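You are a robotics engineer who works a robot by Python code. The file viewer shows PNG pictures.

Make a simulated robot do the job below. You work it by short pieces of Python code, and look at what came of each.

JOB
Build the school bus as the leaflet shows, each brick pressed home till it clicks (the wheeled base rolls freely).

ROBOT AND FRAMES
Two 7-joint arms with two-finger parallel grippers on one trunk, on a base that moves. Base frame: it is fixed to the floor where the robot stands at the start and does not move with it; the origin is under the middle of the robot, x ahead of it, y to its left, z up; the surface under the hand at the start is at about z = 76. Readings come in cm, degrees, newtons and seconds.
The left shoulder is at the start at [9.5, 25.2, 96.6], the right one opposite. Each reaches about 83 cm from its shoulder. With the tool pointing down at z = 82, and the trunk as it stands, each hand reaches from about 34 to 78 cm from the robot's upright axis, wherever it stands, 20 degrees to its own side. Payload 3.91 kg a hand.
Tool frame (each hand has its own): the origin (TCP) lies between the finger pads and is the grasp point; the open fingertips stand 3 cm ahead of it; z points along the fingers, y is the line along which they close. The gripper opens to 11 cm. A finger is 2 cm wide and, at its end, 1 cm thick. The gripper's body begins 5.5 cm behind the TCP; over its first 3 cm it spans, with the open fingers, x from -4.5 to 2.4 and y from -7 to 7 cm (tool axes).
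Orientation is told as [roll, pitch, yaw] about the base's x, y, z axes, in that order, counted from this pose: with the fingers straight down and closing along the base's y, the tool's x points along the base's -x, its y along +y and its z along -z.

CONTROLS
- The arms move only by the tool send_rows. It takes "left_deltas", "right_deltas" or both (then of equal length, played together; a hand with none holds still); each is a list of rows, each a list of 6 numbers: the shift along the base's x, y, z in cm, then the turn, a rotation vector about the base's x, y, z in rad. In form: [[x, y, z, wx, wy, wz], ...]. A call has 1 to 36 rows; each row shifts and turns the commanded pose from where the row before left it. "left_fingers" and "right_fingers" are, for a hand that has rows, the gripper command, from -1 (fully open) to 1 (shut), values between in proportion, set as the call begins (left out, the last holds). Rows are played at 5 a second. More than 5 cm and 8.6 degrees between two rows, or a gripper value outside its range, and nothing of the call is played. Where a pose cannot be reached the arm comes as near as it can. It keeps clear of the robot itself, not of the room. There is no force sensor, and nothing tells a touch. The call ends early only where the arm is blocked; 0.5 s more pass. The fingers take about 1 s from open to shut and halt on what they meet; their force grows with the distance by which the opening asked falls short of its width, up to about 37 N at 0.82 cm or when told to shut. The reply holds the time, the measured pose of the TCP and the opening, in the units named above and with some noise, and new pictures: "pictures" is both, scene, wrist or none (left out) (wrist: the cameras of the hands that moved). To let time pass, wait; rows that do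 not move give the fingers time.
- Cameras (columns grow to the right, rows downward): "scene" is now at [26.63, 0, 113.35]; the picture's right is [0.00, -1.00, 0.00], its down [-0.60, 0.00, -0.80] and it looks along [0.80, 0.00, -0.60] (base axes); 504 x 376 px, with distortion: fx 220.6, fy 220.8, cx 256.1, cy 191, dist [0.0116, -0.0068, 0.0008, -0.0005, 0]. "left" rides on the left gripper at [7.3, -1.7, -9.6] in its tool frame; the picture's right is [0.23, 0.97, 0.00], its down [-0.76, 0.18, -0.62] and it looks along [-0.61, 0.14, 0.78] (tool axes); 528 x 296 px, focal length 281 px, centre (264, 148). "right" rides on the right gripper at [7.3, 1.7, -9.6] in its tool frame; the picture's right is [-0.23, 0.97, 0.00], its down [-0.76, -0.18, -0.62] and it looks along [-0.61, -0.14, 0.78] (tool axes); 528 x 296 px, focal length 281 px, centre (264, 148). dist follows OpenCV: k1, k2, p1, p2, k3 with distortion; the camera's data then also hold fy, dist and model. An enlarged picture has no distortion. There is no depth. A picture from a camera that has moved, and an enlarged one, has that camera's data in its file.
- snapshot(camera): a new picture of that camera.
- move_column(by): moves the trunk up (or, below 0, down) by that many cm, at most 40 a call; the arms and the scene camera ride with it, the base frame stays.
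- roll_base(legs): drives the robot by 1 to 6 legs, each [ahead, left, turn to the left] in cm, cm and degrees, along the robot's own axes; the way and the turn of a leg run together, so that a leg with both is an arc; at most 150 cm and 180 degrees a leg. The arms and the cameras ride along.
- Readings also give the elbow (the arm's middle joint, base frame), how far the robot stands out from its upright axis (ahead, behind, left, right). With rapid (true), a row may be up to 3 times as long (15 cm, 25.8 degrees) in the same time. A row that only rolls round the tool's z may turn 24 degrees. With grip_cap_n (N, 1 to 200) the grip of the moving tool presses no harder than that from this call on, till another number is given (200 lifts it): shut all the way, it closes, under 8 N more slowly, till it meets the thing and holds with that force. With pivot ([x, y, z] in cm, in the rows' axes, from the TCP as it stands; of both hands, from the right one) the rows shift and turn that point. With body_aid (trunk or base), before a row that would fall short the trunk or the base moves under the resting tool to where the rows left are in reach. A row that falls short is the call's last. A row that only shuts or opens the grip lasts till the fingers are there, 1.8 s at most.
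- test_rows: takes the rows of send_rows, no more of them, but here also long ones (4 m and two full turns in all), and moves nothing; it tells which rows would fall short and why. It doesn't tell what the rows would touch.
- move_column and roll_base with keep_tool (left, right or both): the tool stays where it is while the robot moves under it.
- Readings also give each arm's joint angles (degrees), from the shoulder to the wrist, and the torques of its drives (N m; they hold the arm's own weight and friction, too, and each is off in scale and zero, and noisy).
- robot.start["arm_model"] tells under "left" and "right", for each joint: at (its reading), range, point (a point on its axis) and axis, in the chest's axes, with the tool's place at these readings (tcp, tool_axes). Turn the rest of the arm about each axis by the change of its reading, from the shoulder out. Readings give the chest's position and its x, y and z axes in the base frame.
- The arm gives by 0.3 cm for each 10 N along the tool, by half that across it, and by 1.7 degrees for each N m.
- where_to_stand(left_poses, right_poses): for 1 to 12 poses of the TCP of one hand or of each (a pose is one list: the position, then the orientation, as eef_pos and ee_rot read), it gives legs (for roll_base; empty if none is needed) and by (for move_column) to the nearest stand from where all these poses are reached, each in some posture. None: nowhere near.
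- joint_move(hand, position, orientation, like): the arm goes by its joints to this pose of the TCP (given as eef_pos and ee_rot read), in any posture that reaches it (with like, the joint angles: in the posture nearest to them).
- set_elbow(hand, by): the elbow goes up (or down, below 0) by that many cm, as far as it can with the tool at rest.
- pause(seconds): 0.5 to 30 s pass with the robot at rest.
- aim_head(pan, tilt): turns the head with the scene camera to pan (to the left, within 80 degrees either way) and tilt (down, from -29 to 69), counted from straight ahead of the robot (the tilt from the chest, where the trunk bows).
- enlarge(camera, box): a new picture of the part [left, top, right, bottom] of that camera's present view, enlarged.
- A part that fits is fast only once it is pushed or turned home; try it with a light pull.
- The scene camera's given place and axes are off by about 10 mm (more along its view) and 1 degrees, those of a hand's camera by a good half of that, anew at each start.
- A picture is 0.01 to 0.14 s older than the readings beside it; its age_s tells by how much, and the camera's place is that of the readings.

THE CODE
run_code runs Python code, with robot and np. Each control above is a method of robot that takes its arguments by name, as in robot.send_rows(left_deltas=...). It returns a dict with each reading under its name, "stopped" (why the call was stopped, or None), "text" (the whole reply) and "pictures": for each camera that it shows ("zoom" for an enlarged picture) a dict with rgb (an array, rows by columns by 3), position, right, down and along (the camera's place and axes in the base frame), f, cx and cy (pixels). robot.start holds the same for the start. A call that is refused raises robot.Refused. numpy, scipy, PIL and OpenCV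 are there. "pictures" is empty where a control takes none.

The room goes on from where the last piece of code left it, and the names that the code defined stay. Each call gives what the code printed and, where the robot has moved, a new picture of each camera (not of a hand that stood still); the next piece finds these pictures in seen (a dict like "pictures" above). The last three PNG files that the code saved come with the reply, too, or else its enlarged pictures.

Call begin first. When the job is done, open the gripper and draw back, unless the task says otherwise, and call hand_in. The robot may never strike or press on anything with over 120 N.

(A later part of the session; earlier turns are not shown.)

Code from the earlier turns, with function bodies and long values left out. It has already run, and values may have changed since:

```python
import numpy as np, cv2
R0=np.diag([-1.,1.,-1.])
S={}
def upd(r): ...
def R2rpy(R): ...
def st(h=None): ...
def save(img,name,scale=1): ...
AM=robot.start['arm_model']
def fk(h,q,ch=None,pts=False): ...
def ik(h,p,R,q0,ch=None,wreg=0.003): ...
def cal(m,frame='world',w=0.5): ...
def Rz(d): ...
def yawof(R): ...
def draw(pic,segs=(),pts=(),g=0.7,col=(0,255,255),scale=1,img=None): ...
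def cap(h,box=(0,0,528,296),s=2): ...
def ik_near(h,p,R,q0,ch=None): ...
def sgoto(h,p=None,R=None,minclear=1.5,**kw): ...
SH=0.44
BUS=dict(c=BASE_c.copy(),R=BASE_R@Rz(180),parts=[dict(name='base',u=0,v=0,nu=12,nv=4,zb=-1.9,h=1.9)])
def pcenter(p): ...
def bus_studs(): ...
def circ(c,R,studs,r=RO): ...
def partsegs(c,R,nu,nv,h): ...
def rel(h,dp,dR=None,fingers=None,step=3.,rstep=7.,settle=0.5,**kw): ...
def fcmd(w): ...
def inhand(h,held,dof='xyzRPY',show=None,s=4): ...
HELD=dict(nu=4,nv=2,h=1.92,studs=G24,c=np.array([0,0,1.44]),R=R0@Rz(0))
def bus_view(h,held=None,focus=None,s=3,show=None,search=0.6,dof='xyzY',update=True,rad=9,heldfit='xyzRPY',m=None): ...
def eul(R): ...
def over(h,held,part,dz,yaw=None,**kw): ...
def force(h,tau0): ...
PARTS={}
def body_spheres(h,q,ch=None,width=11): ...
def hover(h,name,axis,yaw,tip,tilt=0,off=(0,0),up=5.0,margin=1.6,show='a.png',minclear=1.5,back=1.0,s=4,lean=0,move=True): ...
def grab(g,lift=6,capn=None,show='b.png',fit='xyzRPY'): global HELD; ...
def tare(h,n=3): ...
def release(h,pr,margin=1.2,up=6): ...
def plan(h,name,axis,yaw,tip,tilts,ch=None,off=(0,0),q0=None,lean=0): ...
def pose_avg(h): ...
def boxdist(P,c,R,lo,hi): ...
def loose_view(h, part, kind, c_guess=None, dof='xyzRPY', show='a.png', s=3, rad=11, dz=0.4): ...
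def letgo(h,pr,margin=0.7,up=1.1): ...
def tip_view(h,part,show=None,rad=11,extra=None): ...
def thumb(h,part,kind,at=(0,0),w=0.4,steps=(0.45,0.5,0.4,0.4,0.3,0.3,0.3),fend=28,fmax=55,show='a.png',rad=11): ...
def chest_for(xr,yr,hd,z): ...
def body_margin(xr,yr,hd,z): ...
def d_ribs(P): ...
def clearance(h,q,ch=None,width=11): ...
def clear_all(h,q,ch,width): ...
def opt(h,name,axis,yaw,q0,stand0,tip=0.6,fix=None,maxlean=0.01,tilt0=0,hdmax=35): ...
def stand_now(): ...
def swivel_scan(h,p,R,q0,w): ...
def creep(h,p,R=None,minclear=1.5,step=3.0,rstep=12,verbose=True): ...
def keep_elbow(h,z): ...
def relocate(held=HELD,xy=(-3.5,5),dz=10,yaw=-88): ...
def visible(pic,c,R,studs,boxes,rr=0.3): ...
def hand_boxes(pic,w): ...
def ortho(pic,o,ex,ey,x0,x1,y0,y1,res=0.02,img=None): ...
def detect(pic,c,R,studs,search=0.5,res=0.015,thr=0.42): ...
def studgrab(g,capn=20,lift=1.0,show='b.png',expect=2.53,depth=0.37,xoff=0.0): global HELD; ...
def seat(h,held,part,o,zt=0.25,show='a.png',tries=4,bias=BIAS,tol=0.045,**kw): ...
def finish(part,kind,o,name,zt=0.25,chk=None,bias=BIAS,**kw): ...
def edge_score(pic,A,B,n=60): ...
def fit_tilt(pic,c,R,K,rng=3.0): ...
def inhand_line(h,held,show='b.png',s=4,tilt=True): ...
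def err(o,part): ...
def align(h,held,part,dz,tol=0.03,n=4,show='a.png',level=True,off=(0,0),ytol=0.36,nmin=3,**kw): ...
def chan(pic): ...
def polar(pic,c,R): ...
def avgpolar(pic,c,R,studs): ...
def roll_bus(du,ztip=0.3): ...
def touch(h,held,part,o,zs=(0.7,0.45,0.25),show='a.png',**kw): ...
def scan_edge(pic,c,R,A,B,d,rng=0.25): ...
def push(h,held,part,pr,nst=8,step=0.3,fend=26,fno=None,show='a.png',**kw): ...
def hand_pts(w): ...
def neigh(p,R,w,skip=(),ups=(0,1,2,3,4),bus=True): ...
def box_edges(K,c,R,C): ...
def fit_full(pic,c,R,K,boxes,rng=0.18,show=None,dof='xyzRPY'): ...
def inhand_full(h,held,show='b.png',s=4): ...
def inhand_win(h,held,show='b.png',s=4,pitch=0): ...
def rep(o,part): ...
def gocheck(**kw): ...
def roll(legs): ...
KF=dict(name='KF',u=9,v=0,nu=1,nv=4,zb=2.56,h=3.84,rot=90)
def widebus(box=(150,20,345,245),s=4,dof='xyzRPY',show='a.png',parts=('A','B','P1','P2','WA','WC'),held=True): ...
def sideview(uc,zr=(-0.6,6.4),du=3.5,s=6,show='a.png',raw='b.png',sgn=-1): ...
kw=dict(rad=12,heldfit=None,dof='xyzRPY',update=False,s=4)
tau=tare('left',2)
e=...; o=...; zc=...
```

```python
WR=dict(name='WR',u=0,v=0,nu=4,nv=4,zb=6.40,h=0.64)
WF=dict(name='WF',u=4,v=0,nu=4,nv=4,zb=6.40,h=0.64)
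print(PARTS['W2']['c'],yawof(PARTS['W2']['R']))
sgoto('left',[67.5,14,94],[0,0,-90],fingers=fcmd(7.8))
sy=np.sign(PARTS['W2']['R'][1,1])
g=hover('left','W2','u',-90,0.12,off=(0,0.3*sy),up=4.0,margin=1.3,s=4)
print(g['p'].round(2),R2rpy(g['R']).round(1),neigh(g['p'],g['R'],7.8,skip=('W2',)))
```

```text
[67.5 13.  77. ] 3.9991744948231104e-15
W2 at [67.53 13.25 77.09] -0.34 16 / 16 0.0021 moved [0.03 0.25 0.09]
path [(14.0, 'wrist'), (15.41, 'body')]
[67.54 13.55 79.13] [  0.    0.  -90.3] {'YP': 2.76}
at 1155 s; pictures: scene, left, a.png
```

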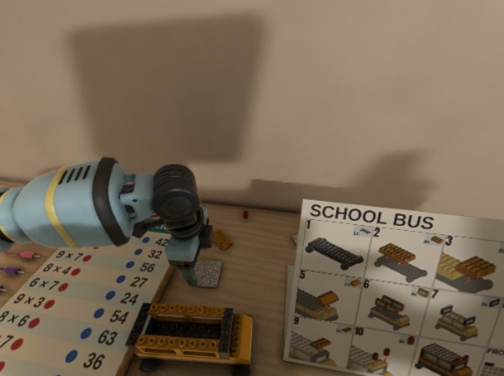

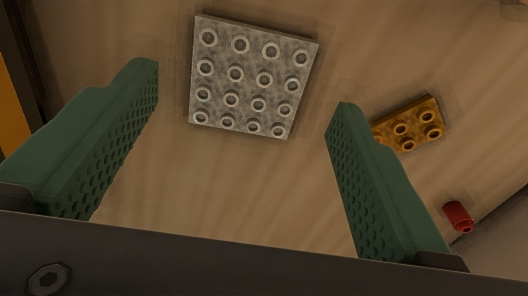

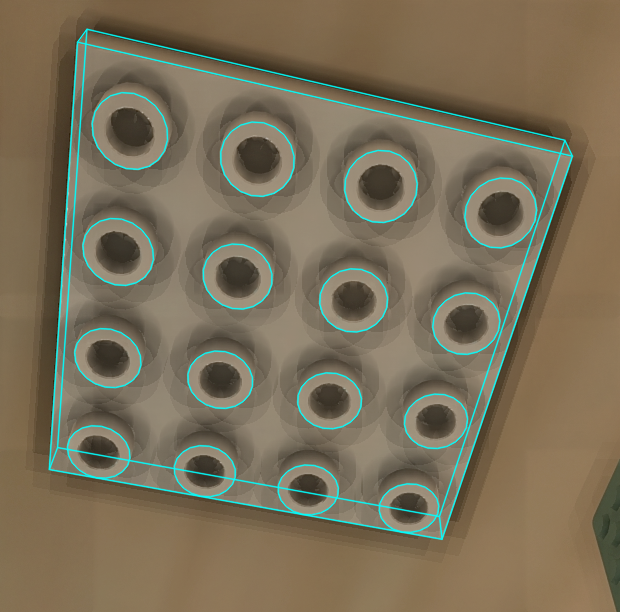

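```python
grab(g,lift=5,capn=200,show=None)
print(HELD['c'].round(3),eul(R0@HELD['R']).round(2))
sgoto('left',[67.5,15,92.5],[0,0,-90])
over('left',HELD,WR,2.5,yaw=-90); upd(robot.pause(seconds=0.5))
kw=dict(rad=13,s=4)
o=align('left',HELD,WR,0.9,tol=0.04,n=4,show='a.png',**kw)
```

```text
grip 6.25 expected 6.36
inhand [-0.307  0.006  2.069] [-0.35 -0.11 89.59] 16 / 16 0.0085
  shift [-0.01  0.01  0.03] [-0.35 -0.11 -0.41]
[-0.307  0.006  2.069] [-0.35 -0.11 89.59]
err [ 0.15  -0.096  2.527] rpy [-0.06  0.13  0.16] | bus [53.45 10.68 79.69] -89.96 12 / 12 0.0167 | held [-0.3   0.01  2.07] 16
err [-0.039  0.078  0.928] rpy [0.04 0.1  0.16] | bus [53.42 10.73 79.66] -89.98 12 / 12 0.0219 | held [-0.3   0.01  2.07] 16
err [-0.019 -0.027  0.914] rpy [-0.02  0.09  0.15] | bus [53.47 10.7  79.7 ] -89.93 12 / 12 0.0218 | held [-0.3   0.01  2.07] 16
at 1167 s; pictures: scene, left, a.png
```

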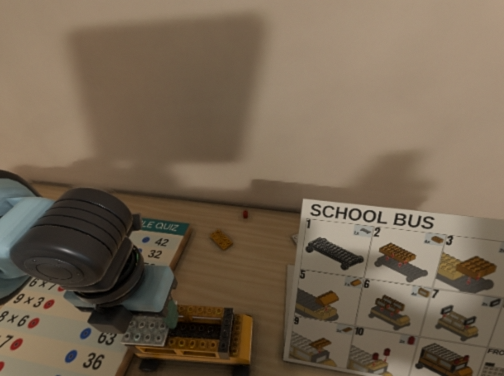

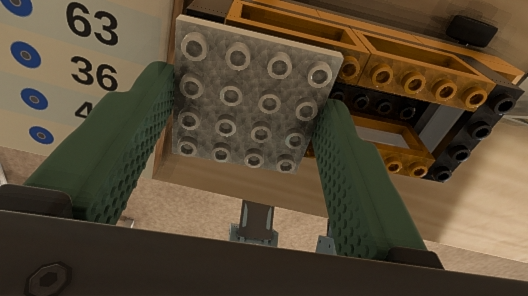

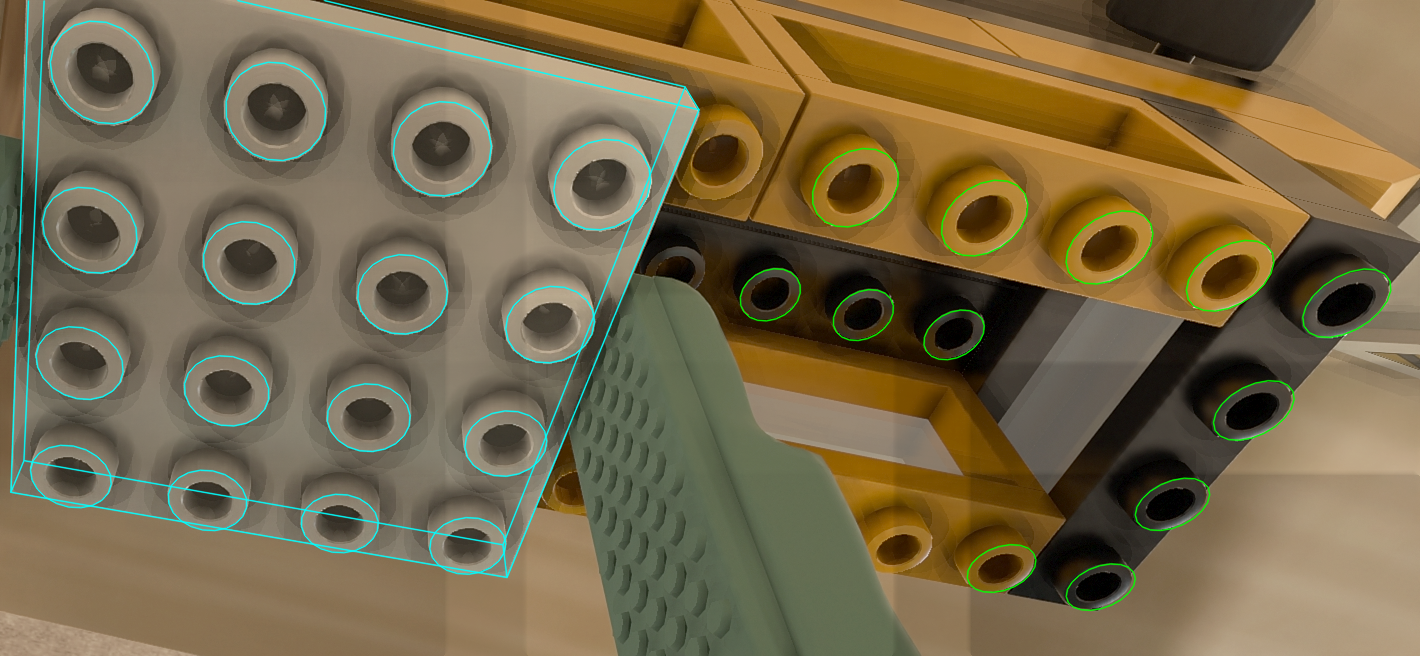

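```python
st('left')
rel('left',[0,0,2.0],settle=0)
WR['rot']=90; WF['rot']=90
over('left',HELD,WR,2.9,yaw=-90); upd(robot.pause(seconds=0.5)); st('left')
kw=dict(rad=13,s=4,dof='xyzRPY',update=False)
o=align('left',HELD,WR,0.9,tol=0.04,n=4,show='a.png',**kw)
```

```text
left [53.65, 17.19, 89.73] [-0.2, 0.3, -179.4] w 6.25 q [113.2, 51.6, -86.1, 137.7, 86.2, -92.4, -93.6] elb [48.02, 47.7, 107.71]
t 1167.0 stopped None
left [53.59, 17.44, 91.54] [-0.1, 0.4, -89.6] w 6.25 q [114.7, 51.8, -83.5, 137.7, 89.8, -94.4, -3.8] elb [48.09, 47.58, 108.48]
t 1171.1 stopped None
err [0.039 0.194 2.714] rpy [-0.08 -0.33 -0.07] | bus [53.41 10.82 79.67] -89.93 8 / 8 0.0068 | held [-0.3   0.01  2.07] 16
err [ 0.058 -0.116  1.04 ] rpy [-0.07 -0.41 -0.13] | bus [53.45 10.75 79.63] -89.85 10 / 10 0.006 | held [-0.3   0.01  2.07] 16
err [-0.066  0.034  0.883] rpy [-0.09 -0.38 -0.11] | bus [53.55 10.74 79.55] -89.87 10 / 10 0.0068 | held [-0.3   0.01  2.07] 16
err [0.047 0.037 0.874] rpy [-0.03 -0.41 -0.1 ] | bus [53.37 10.83 79.71] -89.85 10 / 10 0.0072 | held [-0.3   0.01  2.07] 16
at 1175 s; pictures: scene, left, a.png
```

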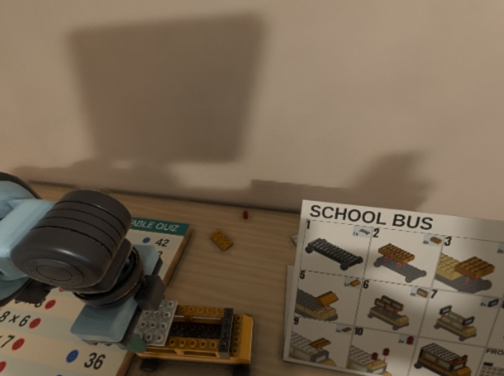

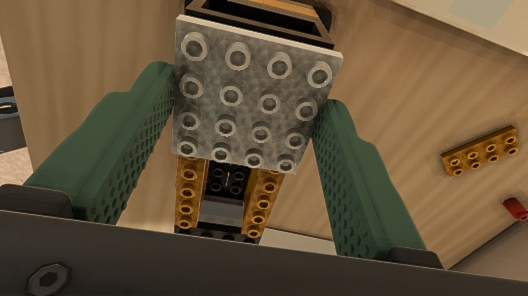

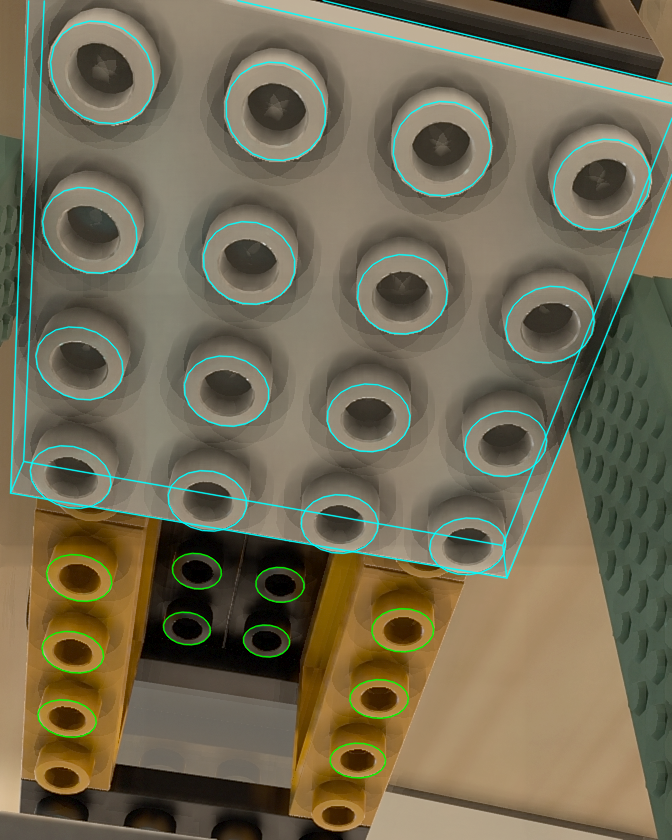

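```python
BUS['c'],BUS['R']=o['c'],Rz(yawof(o['R']))
pr=seat('left',HELD,WR,o,zt=0.22,show='a.png',bias=np.array([0.0,0.0]),**kw)
o=pr['o']
m=cap('left',(160,0,360,100),4); w=cal(m); w2=o
save(w,'b.png')
```

```text
pre err [-0.072  0.042  0.509] rpy [-0.09 -0.39 -0.12] | bus [53.48 10.75 79.69] -89.84 10 / 10 0.008 | held [-0.31  0.01  2.07] 16
pre err [-0.013 -0.064  0.512] rpy [-0.08 -0.39 -0.14] | bus [53.47 10.84 79.7 ] -89.83 10 / 10 0.0071 | held [-0.3   0.01  2.07] 16
cmd 0.22 F [-0.1  0.7  2.5] err [-0.014 -0.063  0.362] rpy [ 0.03 -0.6  -0.15] | bus [53.42 10.81 79.59] -89.71 8 / 8 0.0059 | held [-0.3   0.01  2.07] 16
pre err [-0.019  0.036  0.571] rpy [-0.06 -0.41 -0.15] | bus [53.42 10.85 79.68] -89.81 10 / 10 0.0067 | held [-0.3   0.01  2.07] 16
cmd 0.22 F [ 0.8 -0.8  3.1] err [-0.018  0.042  0.358] rpy [-0.01 -0.61 -0.17] | bus [53.46 10.8  79.66] -89.78 8 / 8 0.0052 | held [-0.3   0.01  2.07] 16
at 1181 s; pictures: scene, left, a.png, b.png
```

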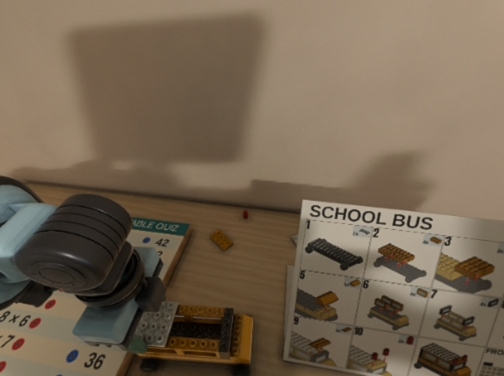

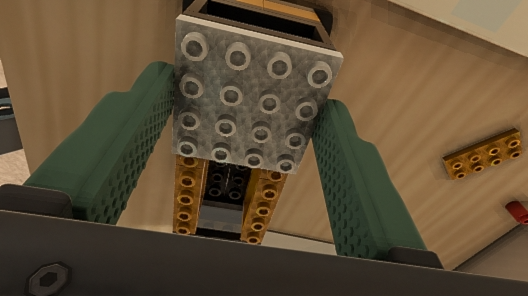

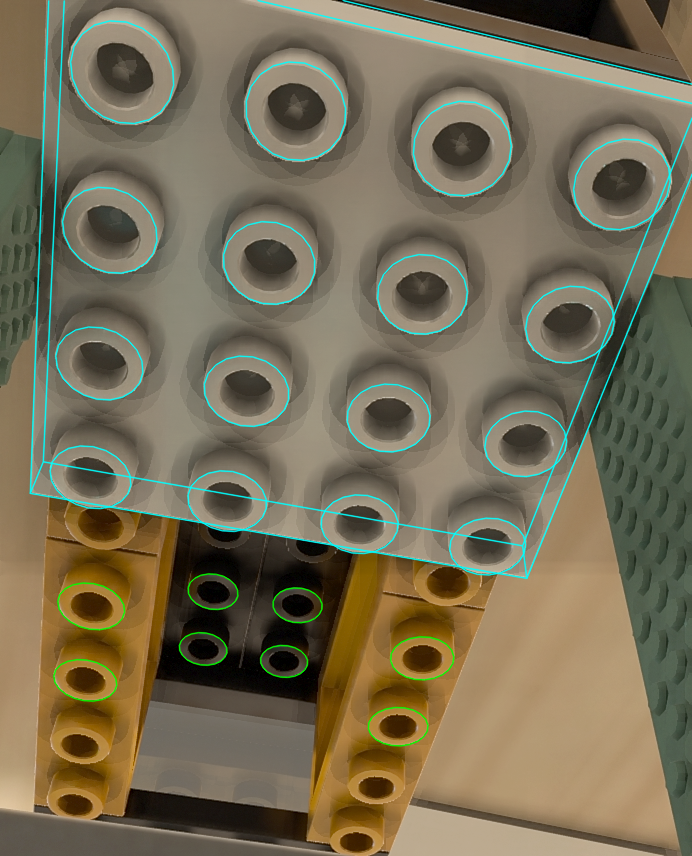

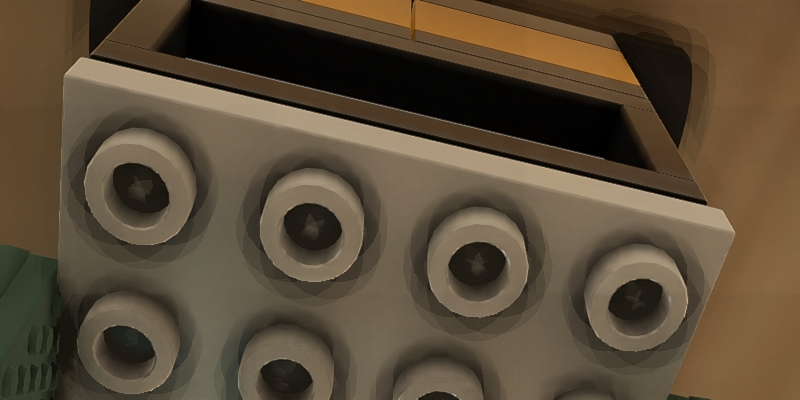

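```python
zc=pr['zc']; tau=pr['tau']; c0=HELD['c'].copy()
for k in range(2):
    rel('left',[0,0,-0.25]); zc-=0.25
    o=bus_view('left',HELD,pcenter(WR),show='a.png',search=0.35,**dict(kw,rad=16)); F=force('left',tau); print('cmd',round(zc,2),'F',F.round(1),end=' '); e,a=rep(o,WR)
```

```text
cmd -0.03 F [-0.7 -0.5  7.2] err [-0.024  0.04   0.338] rpy [ 0.02 -1.12 -0.15] | bus [53.39 10.72 79.68] -89.77 8 / 8 0.0053 | held [-0.3   0.01  2.07] 16
cmd -0.28 F [-1.1  0.8 16.6] err [-0.023  0.036  0.334] rpy [ 0.01 -1.19 -0.1 ] | bus [53.47 10.58 79.63] -89.8 8 / 8 0.005 | held [-0.3   0.01  2.06] 16
at 1183 s; pictures: scene, a.png
```

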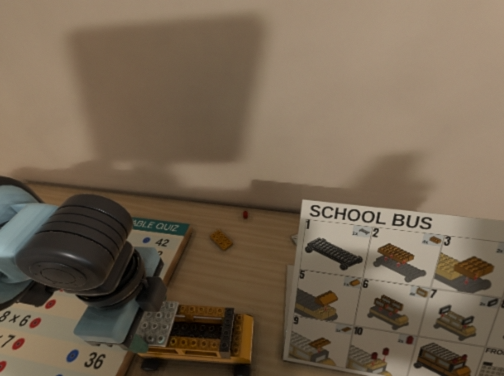

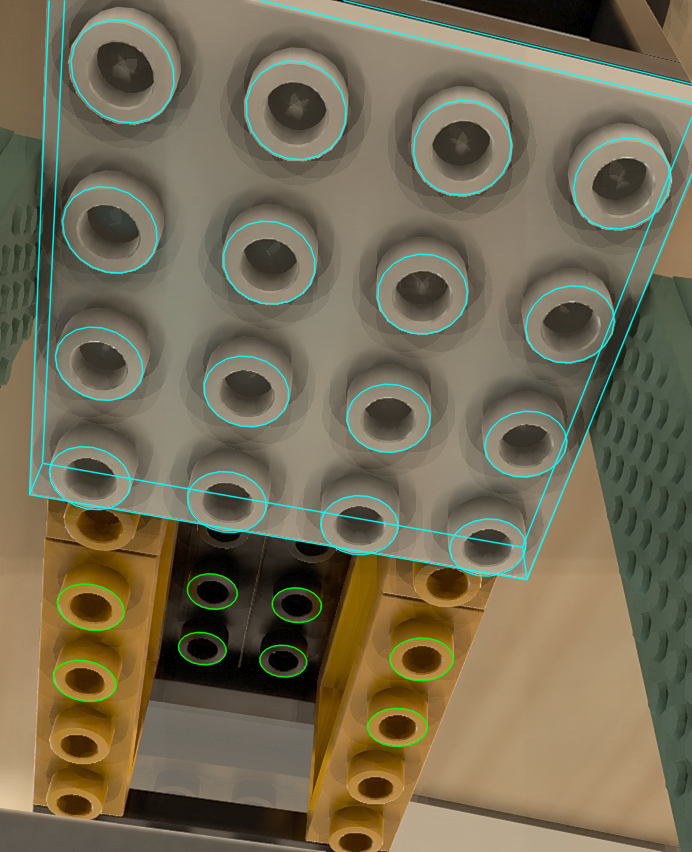

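```python
rel('left',[0,0,0.85]); zc+=0.85
m=cap('left',(155,0,355,240),4); o=bus_view('left',HELD,None,m=m,dof='xyzRPY',search=0.35,update=False); rep(o,WR); w=o['w']
print(eul(Rz(90)@o['R']).round(2),eul(o['Rt']@R0.T@Rz(90)).round(2))
for nm,z in(('KR top',6.4-SH),('plate top',2.56-SH),('plate bottom',1.92-SH),('brick bottom',-SH)):
    print(nm,scan_edge(w,o['c'],o['R'],[-9.58,0.3,z],[-9.58,2.8,z],[1,0,0]))
for s_ in(-1,1): print('side',s_,scan_edge(w,o['c'],o['R'],[-9.58,s_*3.18,4.0],[-9.58,s_*3.18,5.8],[0,1,0]))
segs=[]
for q in BUS['parts']:
    if q['name'] in('KR','A','B','P1','P2','WB','WD'): segs+=partsegs(o['c']+o['R']@pcenter(q),o['R'],q['nu'],q['nv'],q['h'])
save(draw(w,segs+circ(o['c'],o['R'],bus_studs()[o['i']['I']]),col=(0,255,0)),'a.png')
```

```text
err [-0.023  0.017  0.617] rpy [-0.12 -0.87 -0.13] | bus [53.45 10.78 79.55] -89.81 10 / 10 0.0074 | held [-0.3   0.01  2.06] 16
[0.02 0.28 0.19] [0.36 0.12 0.51]
KR top [(0.155, 2.59), (-0.12, 1.83), (0.045, 1.32)]
plate top [(0.19, 1.26), (-0.085, 0.43)]
plate bottom [(0.045, 0.44), (0.17, 0.34), (0.195, 0.33)]
brick bottom [(-0.125, 1.08), (0.06, 0.44)]
side -1 [(0.065, 1.71)]
side 1 [(-0.065, 0.34)]
at 1184 s; pictures: scene, a.png
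```

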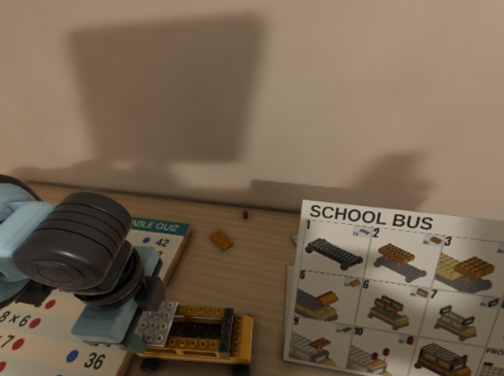

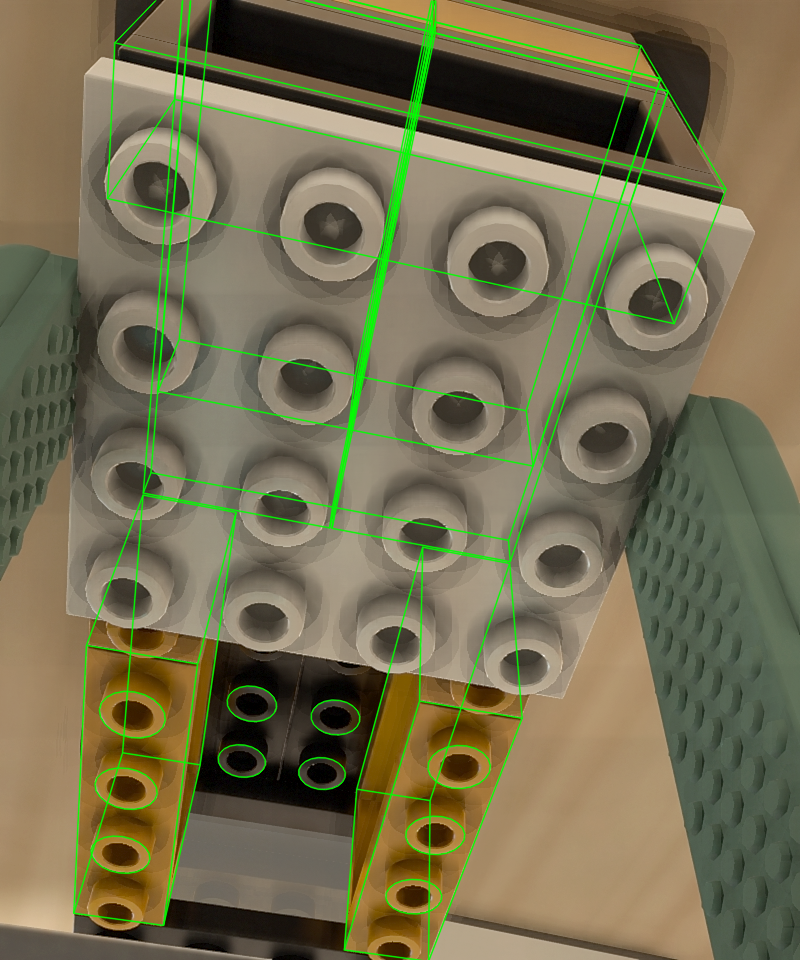

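```python
o=align('left',HELD,WR,0.6,off=(0.075,0.015),tol=0.035,n=4,show=None,**kw)
pr=seat('left',HELD,WR,o,zt=0.12,show='a.png',bias=np.array([0.075,0.015]),tries=3,tol=0.06,**kw)
```

```text
err [-0.018  0.018  0.613] rpy [-0.12 -0.9  -0.15] | bus [53.45 10.79 79.55] -89.81 10 / 10 0.0074 | held [-0.3   0.01  2.06] 16
err [0.15  0.023 0.62 ] rpy [-0.18 -0.09 -0.19] | bus [53.48 10.73 79.58] -89.8 10 / 10 0.0077 | held [-0.3   0.01  2.06] 16
err [ 0.056 -0.093  0.516] rpy [-0.15 -0.1  -0.16] | bus [53.5  10.77 79.58] -89.84 9 / 9 0.0062 | held [-0.3   0.01  2.06] 16
err [0.043 0.013 0.622] rpy [-0.16 -0.11 -0.18] | bus [53.51 10.84 79.61] -89.82 10 / 10 0.0078 | held [-0.3   0.01  2.06] 16
pre err [0.141 0.115 0.512] rpy [-0.13 -0.1  -0.16] | bus [53.42 10.78 79.59] -89.87 10 / 10 0.0069 | held [-0.3   0.01  2.06] 16
pre err [0.054 0.004 0.5  ] rpy [-0.21 -0.09 -0.17] | bus [53.49 10.77 79.6 ] -89.87 9 / 9 0.0069 | held [-0.3   0.01  2.06] 16
cmd 0.12 F [ 0.9 -0.1  2.5] err [0.068 0.017 0.285] rpy [-0.09 -0.21 -0.15] | bus [53.5  10.82 79.62] -89.82 8 / 8 0.0044 | held [-0.3   0.01  2.06] 16
at 1191 s; pictures: scene, left, a.png
```

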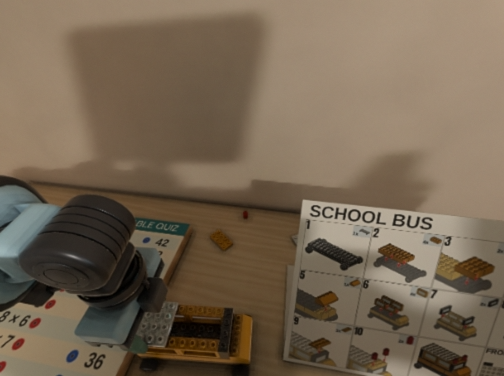

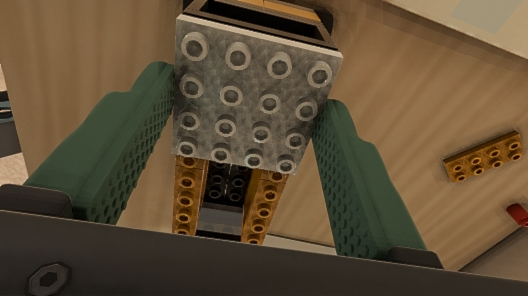

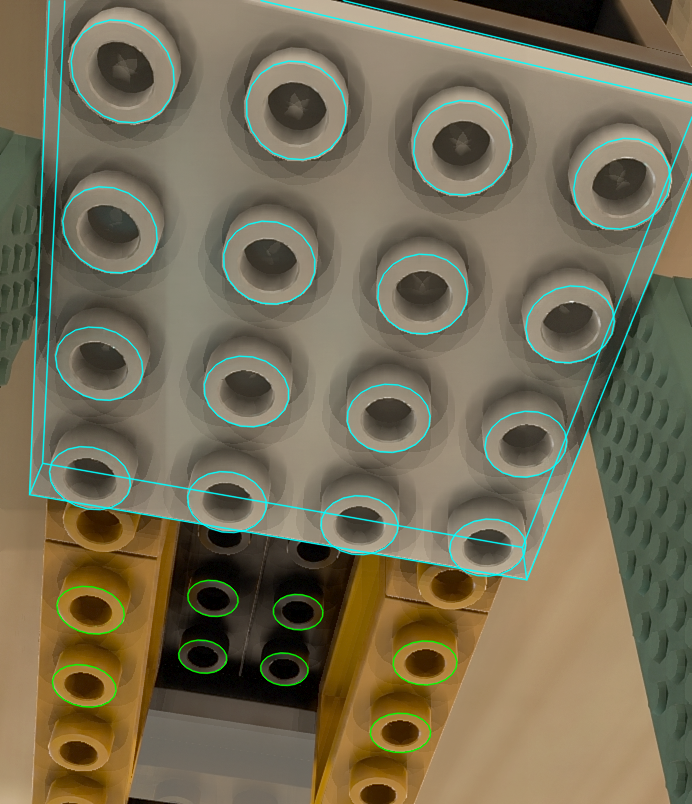

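```python
pr2=push('left',HELD,WR,pr,nst=10,step=0.25,fend=29,fno=31,**kw); print(pr2['ok'])
```

```text
cmd -0.13 F [ 1.1 -0.6 10. ] err [0.067 0.021 0.25 ] rpy [-0.03 -0.27 -0.18] | bus [53.43 10.77 79.62] -89.8 8 / 8 0.0052 | held [-0.3   0.01  2.06] 16
cmd -0.38 F [-0.8 -0.1 17. ] err [0.067 0.023 0.229] rpy [ 0.01 -0.31 -0.21] | bus [53.5  10.62 79.68] -89.78 8 / 8 0.0057 | held [-0.3   0.01  2.06] 16
cmd -0.63 F [-0.5 -0.2 20. ] err [0.069 0.021 0.203] rpy [ 0.08 -0.31 -0.19] | bus [53.52 10.62 79.68] -89.75 8 / 8 0.0056 | held [-0.3   0.01  2.06] 16
cmd -0.88 F [ 2.5 -0.1 22.4] err [ 0.067  0.02  -0.018] rpy [ 0.31 -0.17 -0.18] | bus [53.54 10.63 79.6 ] -89.75 8 / 8 0.0045 | held [-0.3   0.01  2.06] 16
cmd -1.13 F [ 2.5 -0.9 25.7] err [ 0.064  0.019 -0.07 ] rpy [-0.   -0.94 -0.19] | bus [53.38 10.63 79.68] -89.82 8 / 8 0.0054 | held [-0.29  0.01  2.03] 16
cmd -1.38 F [ 0.5 -0.7 29.4] err [ 0.073  0.024 -0.077] rpy [-0.06 -0.91 -0.23] | bus [53.37 10.66 79.68] -89.82 8 / 8 0.0053 | held [-0.29  0.01  2.  ] 16
True
at 1197 s; pictures: scene, left, a.png
```

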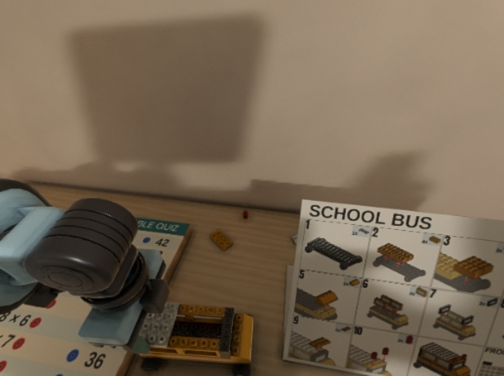

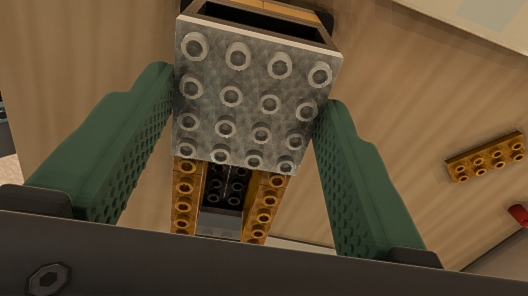

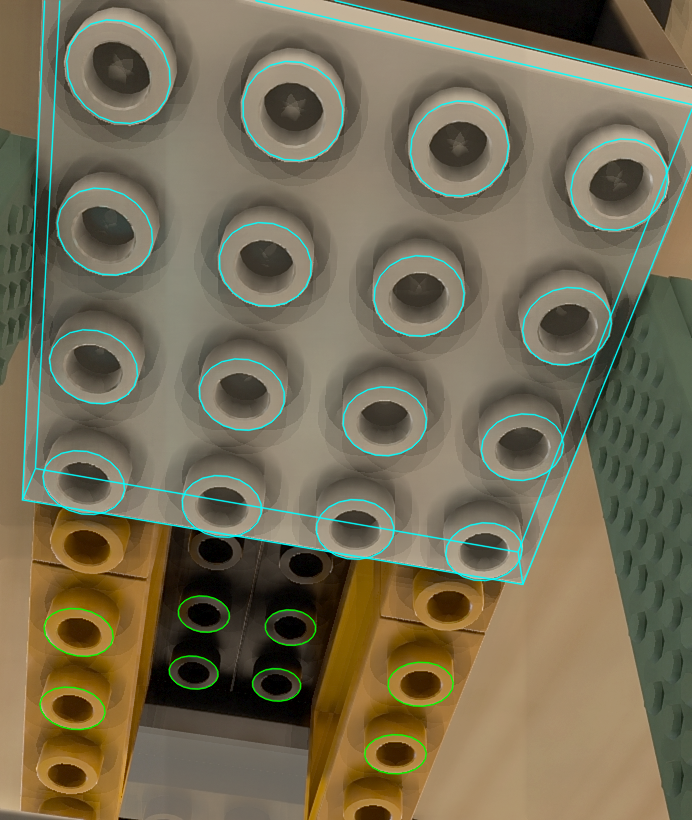

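```python
release('left',pr2,margin=1.4,up=4)
BUS['parts'].append(WR); PARTS['W2']['placed']=True
res=gocheck(show='a.png',names=['WR','KF','WB','WD'])
st('left')
```

```text
F [ 1.1 -0.4  3.2]
bus [53.48 10.72 79.63] [-7.000e-02  3.200e-01 -8.991e+01] 36 / 36 0.0079
   WB [ 0.01   0.007 -0.019] -0.06 4 0.0011
   WD [ 0.015 -0.008 -0.011] -0.04 4 0.0006
   KF [-0.003 -0.002 -0.003] -0.06 4 0.0039
   WR [ 0.001  0.    -0.002] -0.02 16 0.0038
left [54.3, 19.43, 95.3] [0.0, -0.3, -80.1] w 11.0 q [118.4, 55.8, -77.9, 137.0, 97.1, -97.7, 1.3] elb [46.48, 49.15, 109.91]
t 1201.5 stopped None
at 1201 s; pictures: scene, left, a.png
```

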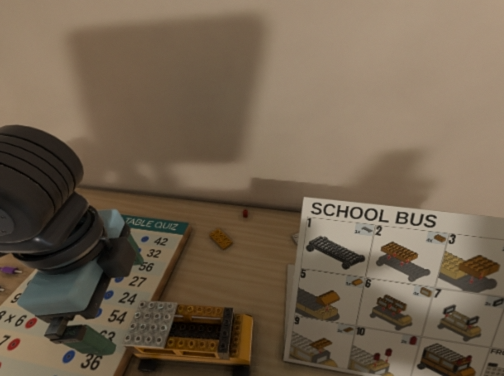

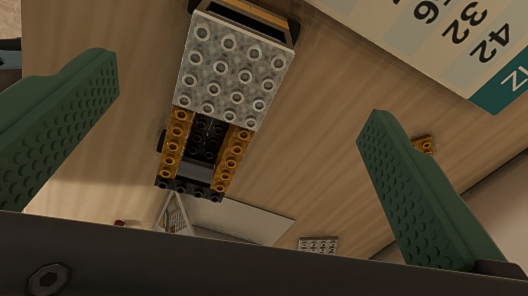

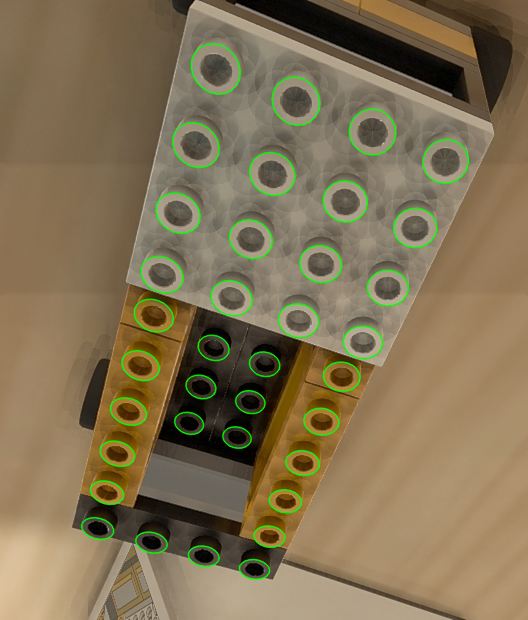

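```python
print(stand_now())
q0=[110,5,-95,60,82,-81,-10]
plan('left','W1','u',-65,0.12,[0,10,20,30],q0=q0)
plan('left','W1','v',25,0.12,[0],q0=q0)
plan('left','W1','v',-155,0.12,[0,-10,10],q0=q0)
```

```text
[18.32, -2.12, 0.2, 110.46]
W1 u 0 [ 78.3 -11.8  79. ] [  0.   0. -65.] [108. -23. -90.  21.  81. -81. -20.] e 0.28 [(-3.67, 'fore'), (2.26, 'body')]
W1 u 10 [ 78.4 -12.2  79.2] [  0.  10. -65.] [108. -23. -90.  24.  78. -88. -17.] e 3.14 [(-4.53, 'fore'), (3.52, 'body')]
W1 u 20 [ 78.6 -12.6  79.2] [  0.  20. -65.] [108. -23. -90.  26.  75. -95. -16.] e 6.06 [(-5.15, 'fore'), (4.71, 'body')]
W1 u 30 [ 78.8 -12.9  79.1] [  0.  30. -65.] [ 107.  -23.  -90.   28.   72. -102.  -15.] e 8.99 [(-5.61, 'fore'), (5.88, 'body')]
W1 v 0 [ 78.3 -11.8  79. ] [ 0.  0. 25.] [108. -23. -90.  21.  81. -81.  70.] e 0.28 [(-3.68, 'fore'), (3.19, 'body')]
W1 v 0 [ 78.3 -11.8  79. ] [   0.    0. -155.] [ 108.  -23.  -90.   21.   81.  -81. -110.] e 0.29 [(-3.67, 'fore'), (1.27, 'cam')]
W1 v -10 [ 78.7 -11.6  79.2] [   0.  -10. -155.] [ 108.  -23.  -90.   15.   91.  -84. -117.] e 1.81 [(-1.98, 'fore'), (0.75, 'cam')]
W1 v 10 [ 77.9 -12.   79.2] [   0.   10. -155.] [106. -18. -89.  37.  68. -82. -98.] e 0.0 [(-4.06, 'fore'), (3.12, 'cam')]
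at 1201 s; pictures: none, as the robot has not moved
```

```python
q0=[110,55,-90,110,82,-81,-10]
r1=opt('left','W1','u',-65,q0,[22,-17.8,-32.5,110],tip=0.12)
r2=opt('left','W1','u',-65,q0,[22,-17.8,-32.5,110],tip=0.12,fix=[22,-17.8,-32.5,110.5])
ch=chest_for(22,-17.8,-32.5,110.5)
for xy,z,yw in(([78.3,-11.8],79.1,-65),([78.3,-11.8],84,-65),([78.5,-5],84,-70),([78.5,3],84,-74),([78.5,3],92,-74),([76,10],95,-74)):
    for q0_ in(r2[0],):
        q_=ik('left',np.r_[xy,z],Rz(yw)@R0,np.array(q0_),ch); print(xy,z,q_[0].round(),round(q_[1],2),clearance('left',q_[0],ch,8))
print(AM['left']['range'])
```

```text
left W1 u -65 ok m 3.1 stand [ 21.1 -11.8 -28.3 106.8] tilt -14 lean 0 q [109.  62. -88. 115.  76. -70.  18.] ((3.11, 'finger'), (3.22, 'body'))
left W1 u -65 ok m 2.5 stand [ 22.  -17.8 -32.5 110.5] tilt -7 lean 0 q [104.  73. -92. 117.  75. -69.  14.] ((2.52, 'fore'), (2.65, 'body'))
[78.3, -11.8] 79.1 [ 97.  68. -83. 113.  76. -80.  13.] 0.0 ((2.47, 'fore'), (2.0, 'body'))
[78.3, -11.8] 84 [105.  70. -84. 116.  82. -85.  14.] 0.0 ((2.38, 'fore'), (2.0, 'body'))
[78.5, -5] 84 [ 95.  81. -74. 119.  82. -84.   0.] 0.0 ((4.67, 'fore'), (2.39, 'body'))
[78.5, 3] 84 [ 45.  96. -32. 119.  87. -73. -15.] 0.0 ((9.12, 'wrist'), (3.11, 'body'))
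[78.5, 3] 92 [ 49. 103. -24. 120.  98. -80. -17.] 0.0 ((6.66, 'body'), (3.11, 'body'))
[76, 10] 95 [ 70. 116. -47. 122. 105. -76. -29.] 0.0 ((10.62, 'body'), (6.19, 'body'))
[[-66.0, 170.0], [-23.0, 147.0], [-147.0, 147.0], [2.0, 144.0], [-164.0, 164.0], [-115.0, 115.0], [-172.0, 172.0]]
at 1201 s; pictures: none, as the robot has not moved
```

```python
sgoto('left',[54,32,96],[0,0,-65]); sgoto('left',[50,47,96],[0,0,-42],fingers=fcmd(7.8)); st()
keep_elbow('left',114); st('left')
z=stand_now()[3]
for sd in([18.3,-2.1,0],[18.3,-10,0],[18.3,-17.8,0],[18.3,-17.8,-16],[18.3,-17.8,-32.5],[22,-17.8,-32.5]):
    ch=chest_for(*sd,z); print(sd,fk('left',S['left_joint angles'],ch)[0].round(1),clearance('left',S['left_joint angles'],ch,8),clearance('right',S['right_joint angles'],ch,11),round(body_margin(*sd,z),1))
```

```text
left [49.96, 46.98, 95.94] [-0.1, 0.0, -42.2] w 7.76 q [113.3, 103.2, -72.4, 125.9, 97.8, -97.8, -18.9] elb [20.94, 56.29, 110.29]
right [34.96, -45.82, 108.12] [0.1, 0.0, 150.0] w 10.97 q [96.8, 138.1, -35.8, 140.1, -49.7, 98.5, 43.6] elb [5.27, -50.53, 120.62]
t 1204.5 stopped None
 elbow -> [20.4, 55.94, 113.72] ((47.52, 'body'), (35.68, 'body'))
left [49.95, 46.95, 96.05] [-0.1, 0.3, -42.4] w 7.76 q [90.1, 106.4, -52.8, 126.0, 101.1, -91.4, -20.0] elb [20.4, 55.94, 113.72]
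t 1205.7 stopped None
[18.3, -2.1, 0] [49.8 46.7 96.1] ((47.28, 'body'), (35.83, 'body')) ((23.54, 'finger'), (41.21, 'cam')) 7.3
[18.3, -10, 0] [49.8 38.8 96.1] ((39.94, 'body'), (35.16, 'body')) ((23.15, 'finger'), (40.54, 'cam')) 9.3
[18.3, -17.8, 0] [49.8 31.  96.1] ((32.93, 'body'), (34.5, 'body')) ((24.79, 'finger'), (39.88, 'cam')) 8.7
[18.3, -17.8, -16] [62.1 20.4 96.1] ((20.24, 'body'), (20.94, 'body')) ((35.56, 'finger'), (53.88, 'cam')) 8.8
[18.3, -17.8, -32.5] [71.1  6.4 96.1] ((6.28, 'body'), (10.75, 'body')) ((46.05, 'finger'), (68.32, 'body')) 6.9
[22, -17.8, -32.5] [74.8  6.4 96.1] ((6.93, 'body'), (7.06, 'body')) ((42.95, 'finger'), (64.63, 'body')) 4.0
at 1206 s; pictures: scene, left
```

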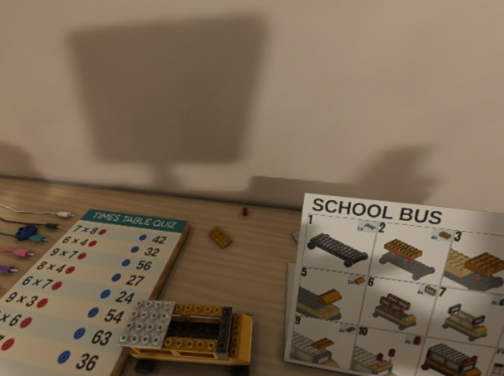

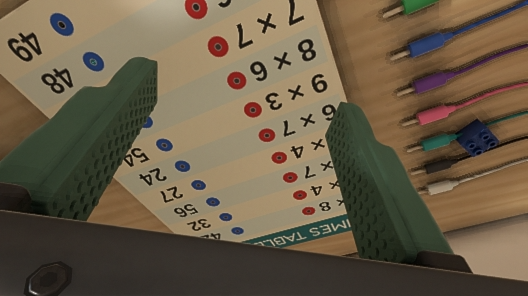

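```python
def busclear(h,q,ch=None,w=8):
    sp=body_spheres(h,q,ch,w); zt=max(p['zb']+p['h'] for p in BUS['parts'])
    return min((round(float(boxdist(np.array([s[0]]),BUS['c'],BUS['R'],(-9.6,-3.2,-3.7),(9.6,3.2,zt))-s[1]),1),s[2]) for s in sp)
print(set((s[2],s[1]) for s in body_spheres('left',S['left_joint angles'],None,8)))
mn=[]
for sd in([18.3,-10,0],[18.3,-17.8,0],[18.3,-17.8,-16],[18.3,-17.8,-24],[18.3,-17.8,-32.5],[22,-17.8,-32.5]):
    ch=chest_for(*sd,z); b=busclear('left',S['left_joint angles'],ch); mn.append(b[0]); print(sd,b)
print(busclear('left',r2[0],chest_for(22,-17.8,-32.5,z)))
if min(mn)>3:
    roll([[0,-15.6,0]]); roll([[0,0,-32.5]])
    x_,y_,h_,_=stand_now(); d=Rz(-h_)@[22-x_,-17.8-y_,0]; print(d); roll([[float(d[0]),float(d[1]),0]]); st(); print(stand_now(),clearance('left',S['left_joint angles'],width=8))
```

```text
{('wrist', 5.5), ('cam', 3.2), ('finger', 1.0), ('fore', 6.3), ('fore', 6.8), ('fore', 6.5), ('fore', 6.6), ('body', 1.8), ('fore', 5.5), ('fore', 7.0), ('finger', 1.4), ('fore', 4.5), ('upper', 7.5), ('flange', 4.4), ('fore', 7.5)}
[18.3, -10, 0] (16.1, 'finger')
[18.3, -17.8, 0] (9.7, 'finger')
[18.3, -17.8, -16] (6.1, 'finger')
[18.3, -17.8, -24] (8.3, 'finger')
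[18.3, -17.8, -32.5] (11.3, 'finger')
[22, -17.8, -32.5] (14.5, 'finger')
(12.2, 'upper')
[18.34, -17.81, 0.1] None []
[18.26, -17.67, -32.9] None []
[3.21079097 1.92232186 0.        ]
[21.99, -17.9, -32.8] None []
left [75.28, 6.26, 95.88] [-0.2, 0.1, -75.1] w 7.76 q [90.1, 106.3, -53.0, 126.0, 101.1, -91.3, -19.9] elb [55.26, 29.62, 113.73]
right [12.4, -63.52, 108.05] [0.2, -0.1, 117.2] w 10.97 q [96.8, 138.2, -35.2, 139.7, -49.3, 98.9, 43.4] elb [-15.28, -51.58, 120.48]
t 1210.9 stopped None
[21.99, -17.9, -32.8, 109.61] ((6.92, 'body'), (6.62, 'body'))
at 1211 s; pictures: scene, right, left
```

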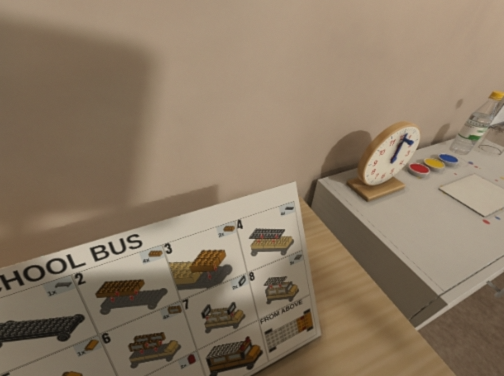

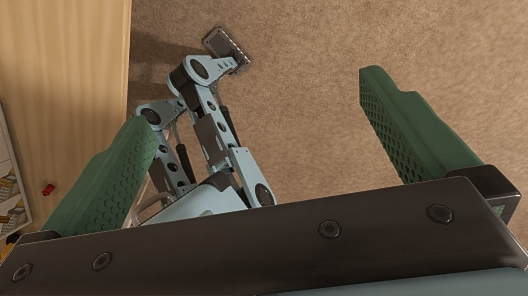

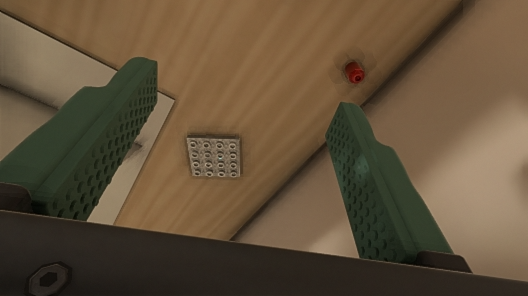

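```python
ok=creep('left',[78,3,88],[0,0,-72])
if ok: ok=creep('left',[78.2,-4,86],[0,0,-70])
print(ok); st('left')
q_=np.array(S['left_joint angles'])
for p_ in([78.2,-8,85],[78.0,-11,84],[78.3,-11.8,79.1]):
    q_=ik_near('left',np.array(p_),Rz(-65)@R0,q_); print(p_,q_.round(),clearance('left',q_,width=7.8))
```

```text
[76.   5.1 93.3] q [ 87 103 -57 125  97 -87 -18] elb [ 57.  29. 114.] pred (6.46, 'body') real ((6.39, 'body'), (5.71, 'body'))
[77.   4.1 90.8] q [ 85 100 -58 124  93 -85 -15] elb [ 59.  28. 113.] pred (6.51, 'body') real ((6.57, 'body'), (4.42, 'body'))
[78.1  3.  87.9] q [ 83  96 -60 122  90 -82 -12] elb [ 60.  28. 111.] pred (7.54, 'body') real ((7.66, 'body'), (3.43, 'body'))
[78.   0.7 87.3] q [ 82  92 -59 122  88 -84  -8] elb [ 62.  27. 110.] pred (7.23, 'body') real ((7.19, 'body'), (3.23, 'body'))
[78.2 -1.6 86.7] q [ 82  87 -58 121  86 -86  -4] elb [ 63.  25. 108.] pred (6.85, 'body') real ((6.97, 'body'), (2.79, 'body'))
[78.3 -4.1 85.7] q [ 82  83 -58 121  83 -87   0] elb [ 65.  24. 107.] pred (5.34, 'fore') real ((5.33, 'fore'), (2.63, 'body'))
True
left [78.27, -4.14, 85.72] [0.0, 0.0, -69.7] w 7.76 q [82.3, 82.7, -58.1, 120.8, 83.3, -87.4, 0.0] elb [65.21, 23.68, 106.71]
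t 1216.1 stopped None
[78.2, -8, 85] [ 84.  75. -59. 120.  80. -91.  10.] ((3.34, 'fore'), (2.42, 'body'))
[78.0, -11, 84] [ 84.  70. -60. 118.  78. -92.  13.] ((2.15, 'fore'), (2.37, 'body'))
[78.3, -11.8, 79.1] [ 80.  67. -63. 114.  73. -87.  12.] ((2.64, 'fore'), (2.0, 'body'))
at 1216 s; pictures: scene, left
```

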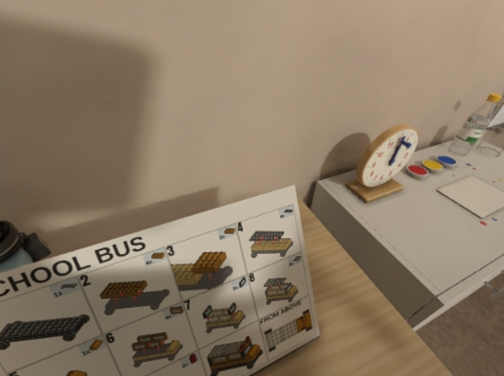

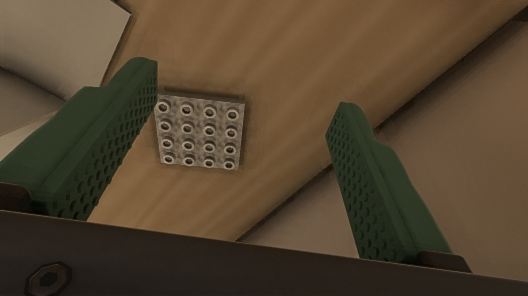

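```python
ok=creep('left',[78.1,-8,84],[0,0,-67],step=2.2)
if ok:
    keep_elbow('left',108)
    ok=creep('left',[77.9,-10.9,82.6],[0,0,-65],step=1.8)
if ok:
    upd(robot.pause(seconds=0.5))
    g=hover('left','W1','u',-65,0.12,move=False)
    print(g['p'].round(2),R2rpy(g['R']).round(1))
```

```text
[78.1 -6.  85. ] q [ 82  79 -58 120  81 -89   4] elb [ 66.  22. 105.] pred (4.06, 'fore') real ((4.12, 'fore'), (2.53, 'body'))
[78.2 -8.  84. ] q [ 82  75 -59 119  79 -90   7] elb [ 67.  21. 104.] pred (3.15, 'fore') real ((3.23, 'fore'), (2.36, 'body'))
 elbow -> [67.6, 20.44, 108.09] ((3.42, 'fore'), (2.49, 'body'))
[78.1 -9.4 83.3] q [111  74 -93 118  82 -81  11] elb [ 68.  19. 108.] pred (2.92, 'fore') real ((2.91, 'fore'), (2.48, 'body'))
[ 77.8 -10.9  82.5] q [110  71 -93 117  81 -80  15] elb [ 70.  18. 107.] pred (2.39, 'fore') real ((2.39, 'fore'), (2.51, 'body'))
W1 at [ 78.26 -11.82  76.98] 25.1 16 / 16 0.0032 moved [ 0.   -0.01 -0.02]
path [(2.29, 'fore'), (2.03, 'body')]
[ 78.26 -11.82  79.02] [  0.    0.  -64.9]
at 1221 s; pictures: scene, left, a.png
```

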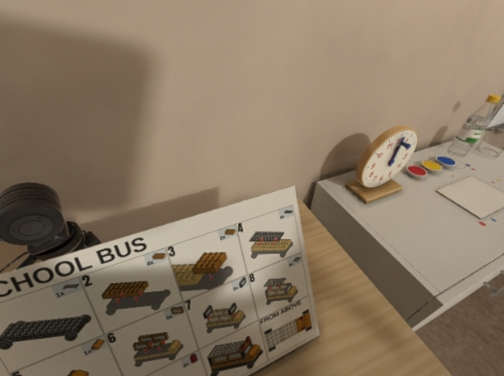

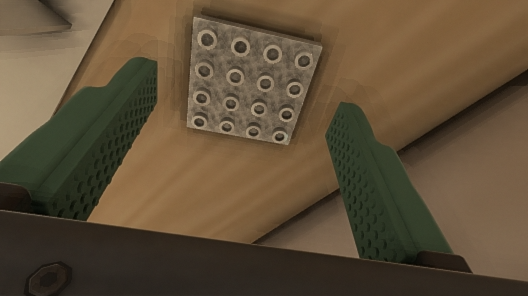

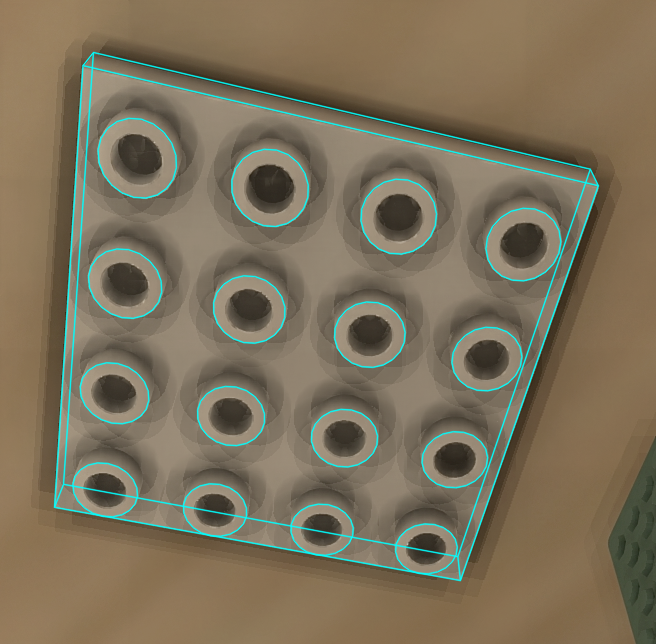

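```python
grab(g,lift=2.5,capn=200,show='b.png'); st('left'); print(clearance('left',S['left_joint angles'],width=6.3))
ok=creep('left',[78.0,-4,84],[0,0,-70],step=2.2)
if ok: ok=creep('left',[77.5,2,89],[0,0,-72])
if ok: ok=creep('left',[75.3,6.5,96],[0,0,-75])
print(ok)
```

```text
grip 6.26 expected 6.36
inhand [0.037 0.006 2.082] [-3.600e-01 -1.000e-02  8.975e+01] 16 / 16 0.0063
  shift [0.04 0.01 0.04] [-0.36 -0.01 -0.25]
left [78.44, -11.71, 81.64] [-0.1, 0.1, -64.8] w 6.26 q [110.6, 69.4, -95.0, 115.3, 81.1, -79.1, 14.8] elb [70.06, 17.05, 106.92]
t 1225.2 stopped None
((2.43, 'fore'), (1.9, 'body'))
[ 78.1 -10.   82.2] q [111  73 -95 118  81 -79  12] elb [ 69.  19. 107.] pred (2.98, 'fore') real ((2.76, 'fore'), (2.36, 'body'))
[78.2 -7.7 82.8] q [111  77 -94 118  82 -80   8] elb [ 68.  21. 108.] pred (3.4, 'fore') real ((3.42, 'fore'), (2.38, 'body'))
[78.2 -6.  83.4] q [111  80 -93 119  83 -80   4] elb [ 66.  22. 108.] pred (4.06, 'fore') real ((4.15, 'fore'), (2.54, 'body'))
[78.  -4.1 84. ] q [111  84 -93 121  83 -80   0] elb [ 65.  23. 108.] pred (5.0, 'fore') real ((5.02, 'fore'), (2.97, 'body'))
[77.7 -1.9 85.7] q [112  88 -91 122  85 -82  -3] elb [ 64.  25. 109.] pred (6.33, 'wrist') real ((6.14, 'wrist'), (3.5, 'body'))
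[77.8 -0.1 87.2] q [113  91 -89 122  87 -85  -7] elb [ 62.  26. 109.] pred (6.64, 'body') real ((6.71, 'body'), (3.52, 'body'))
[77.5  1.8 89.2] q [114  94 -87 123  89 -87 -11] elb [ 60.  27. 110.] pred (6.28, 'body') real ((6.17, 'body'), (3.92, 'body'))
[76.7  3.4 91.4] q [116  98 -84 125  92 -91 -13] elb [ 59.  29. 110.] pred (5.65, 'body') real ((5.81, 'body'), (4.78, 'body'))
[76.   5.1 93.8] q [118 101 -81 125  94 -95 -17] elb [ 57.  30. 110.] pred (6.22, 'body') real ((6.43, 'body'), (5.61, 'body'))
[75.2  6.4 95.8] q [ 121  103  -79  126   97 -100  -19] elb [ 56.  30. 109.] pred (7.19, 'body') real ((6.88, 'body'), (6.78, 'body'))
True
at 1233 s; pictures: scene, left, b.png
```

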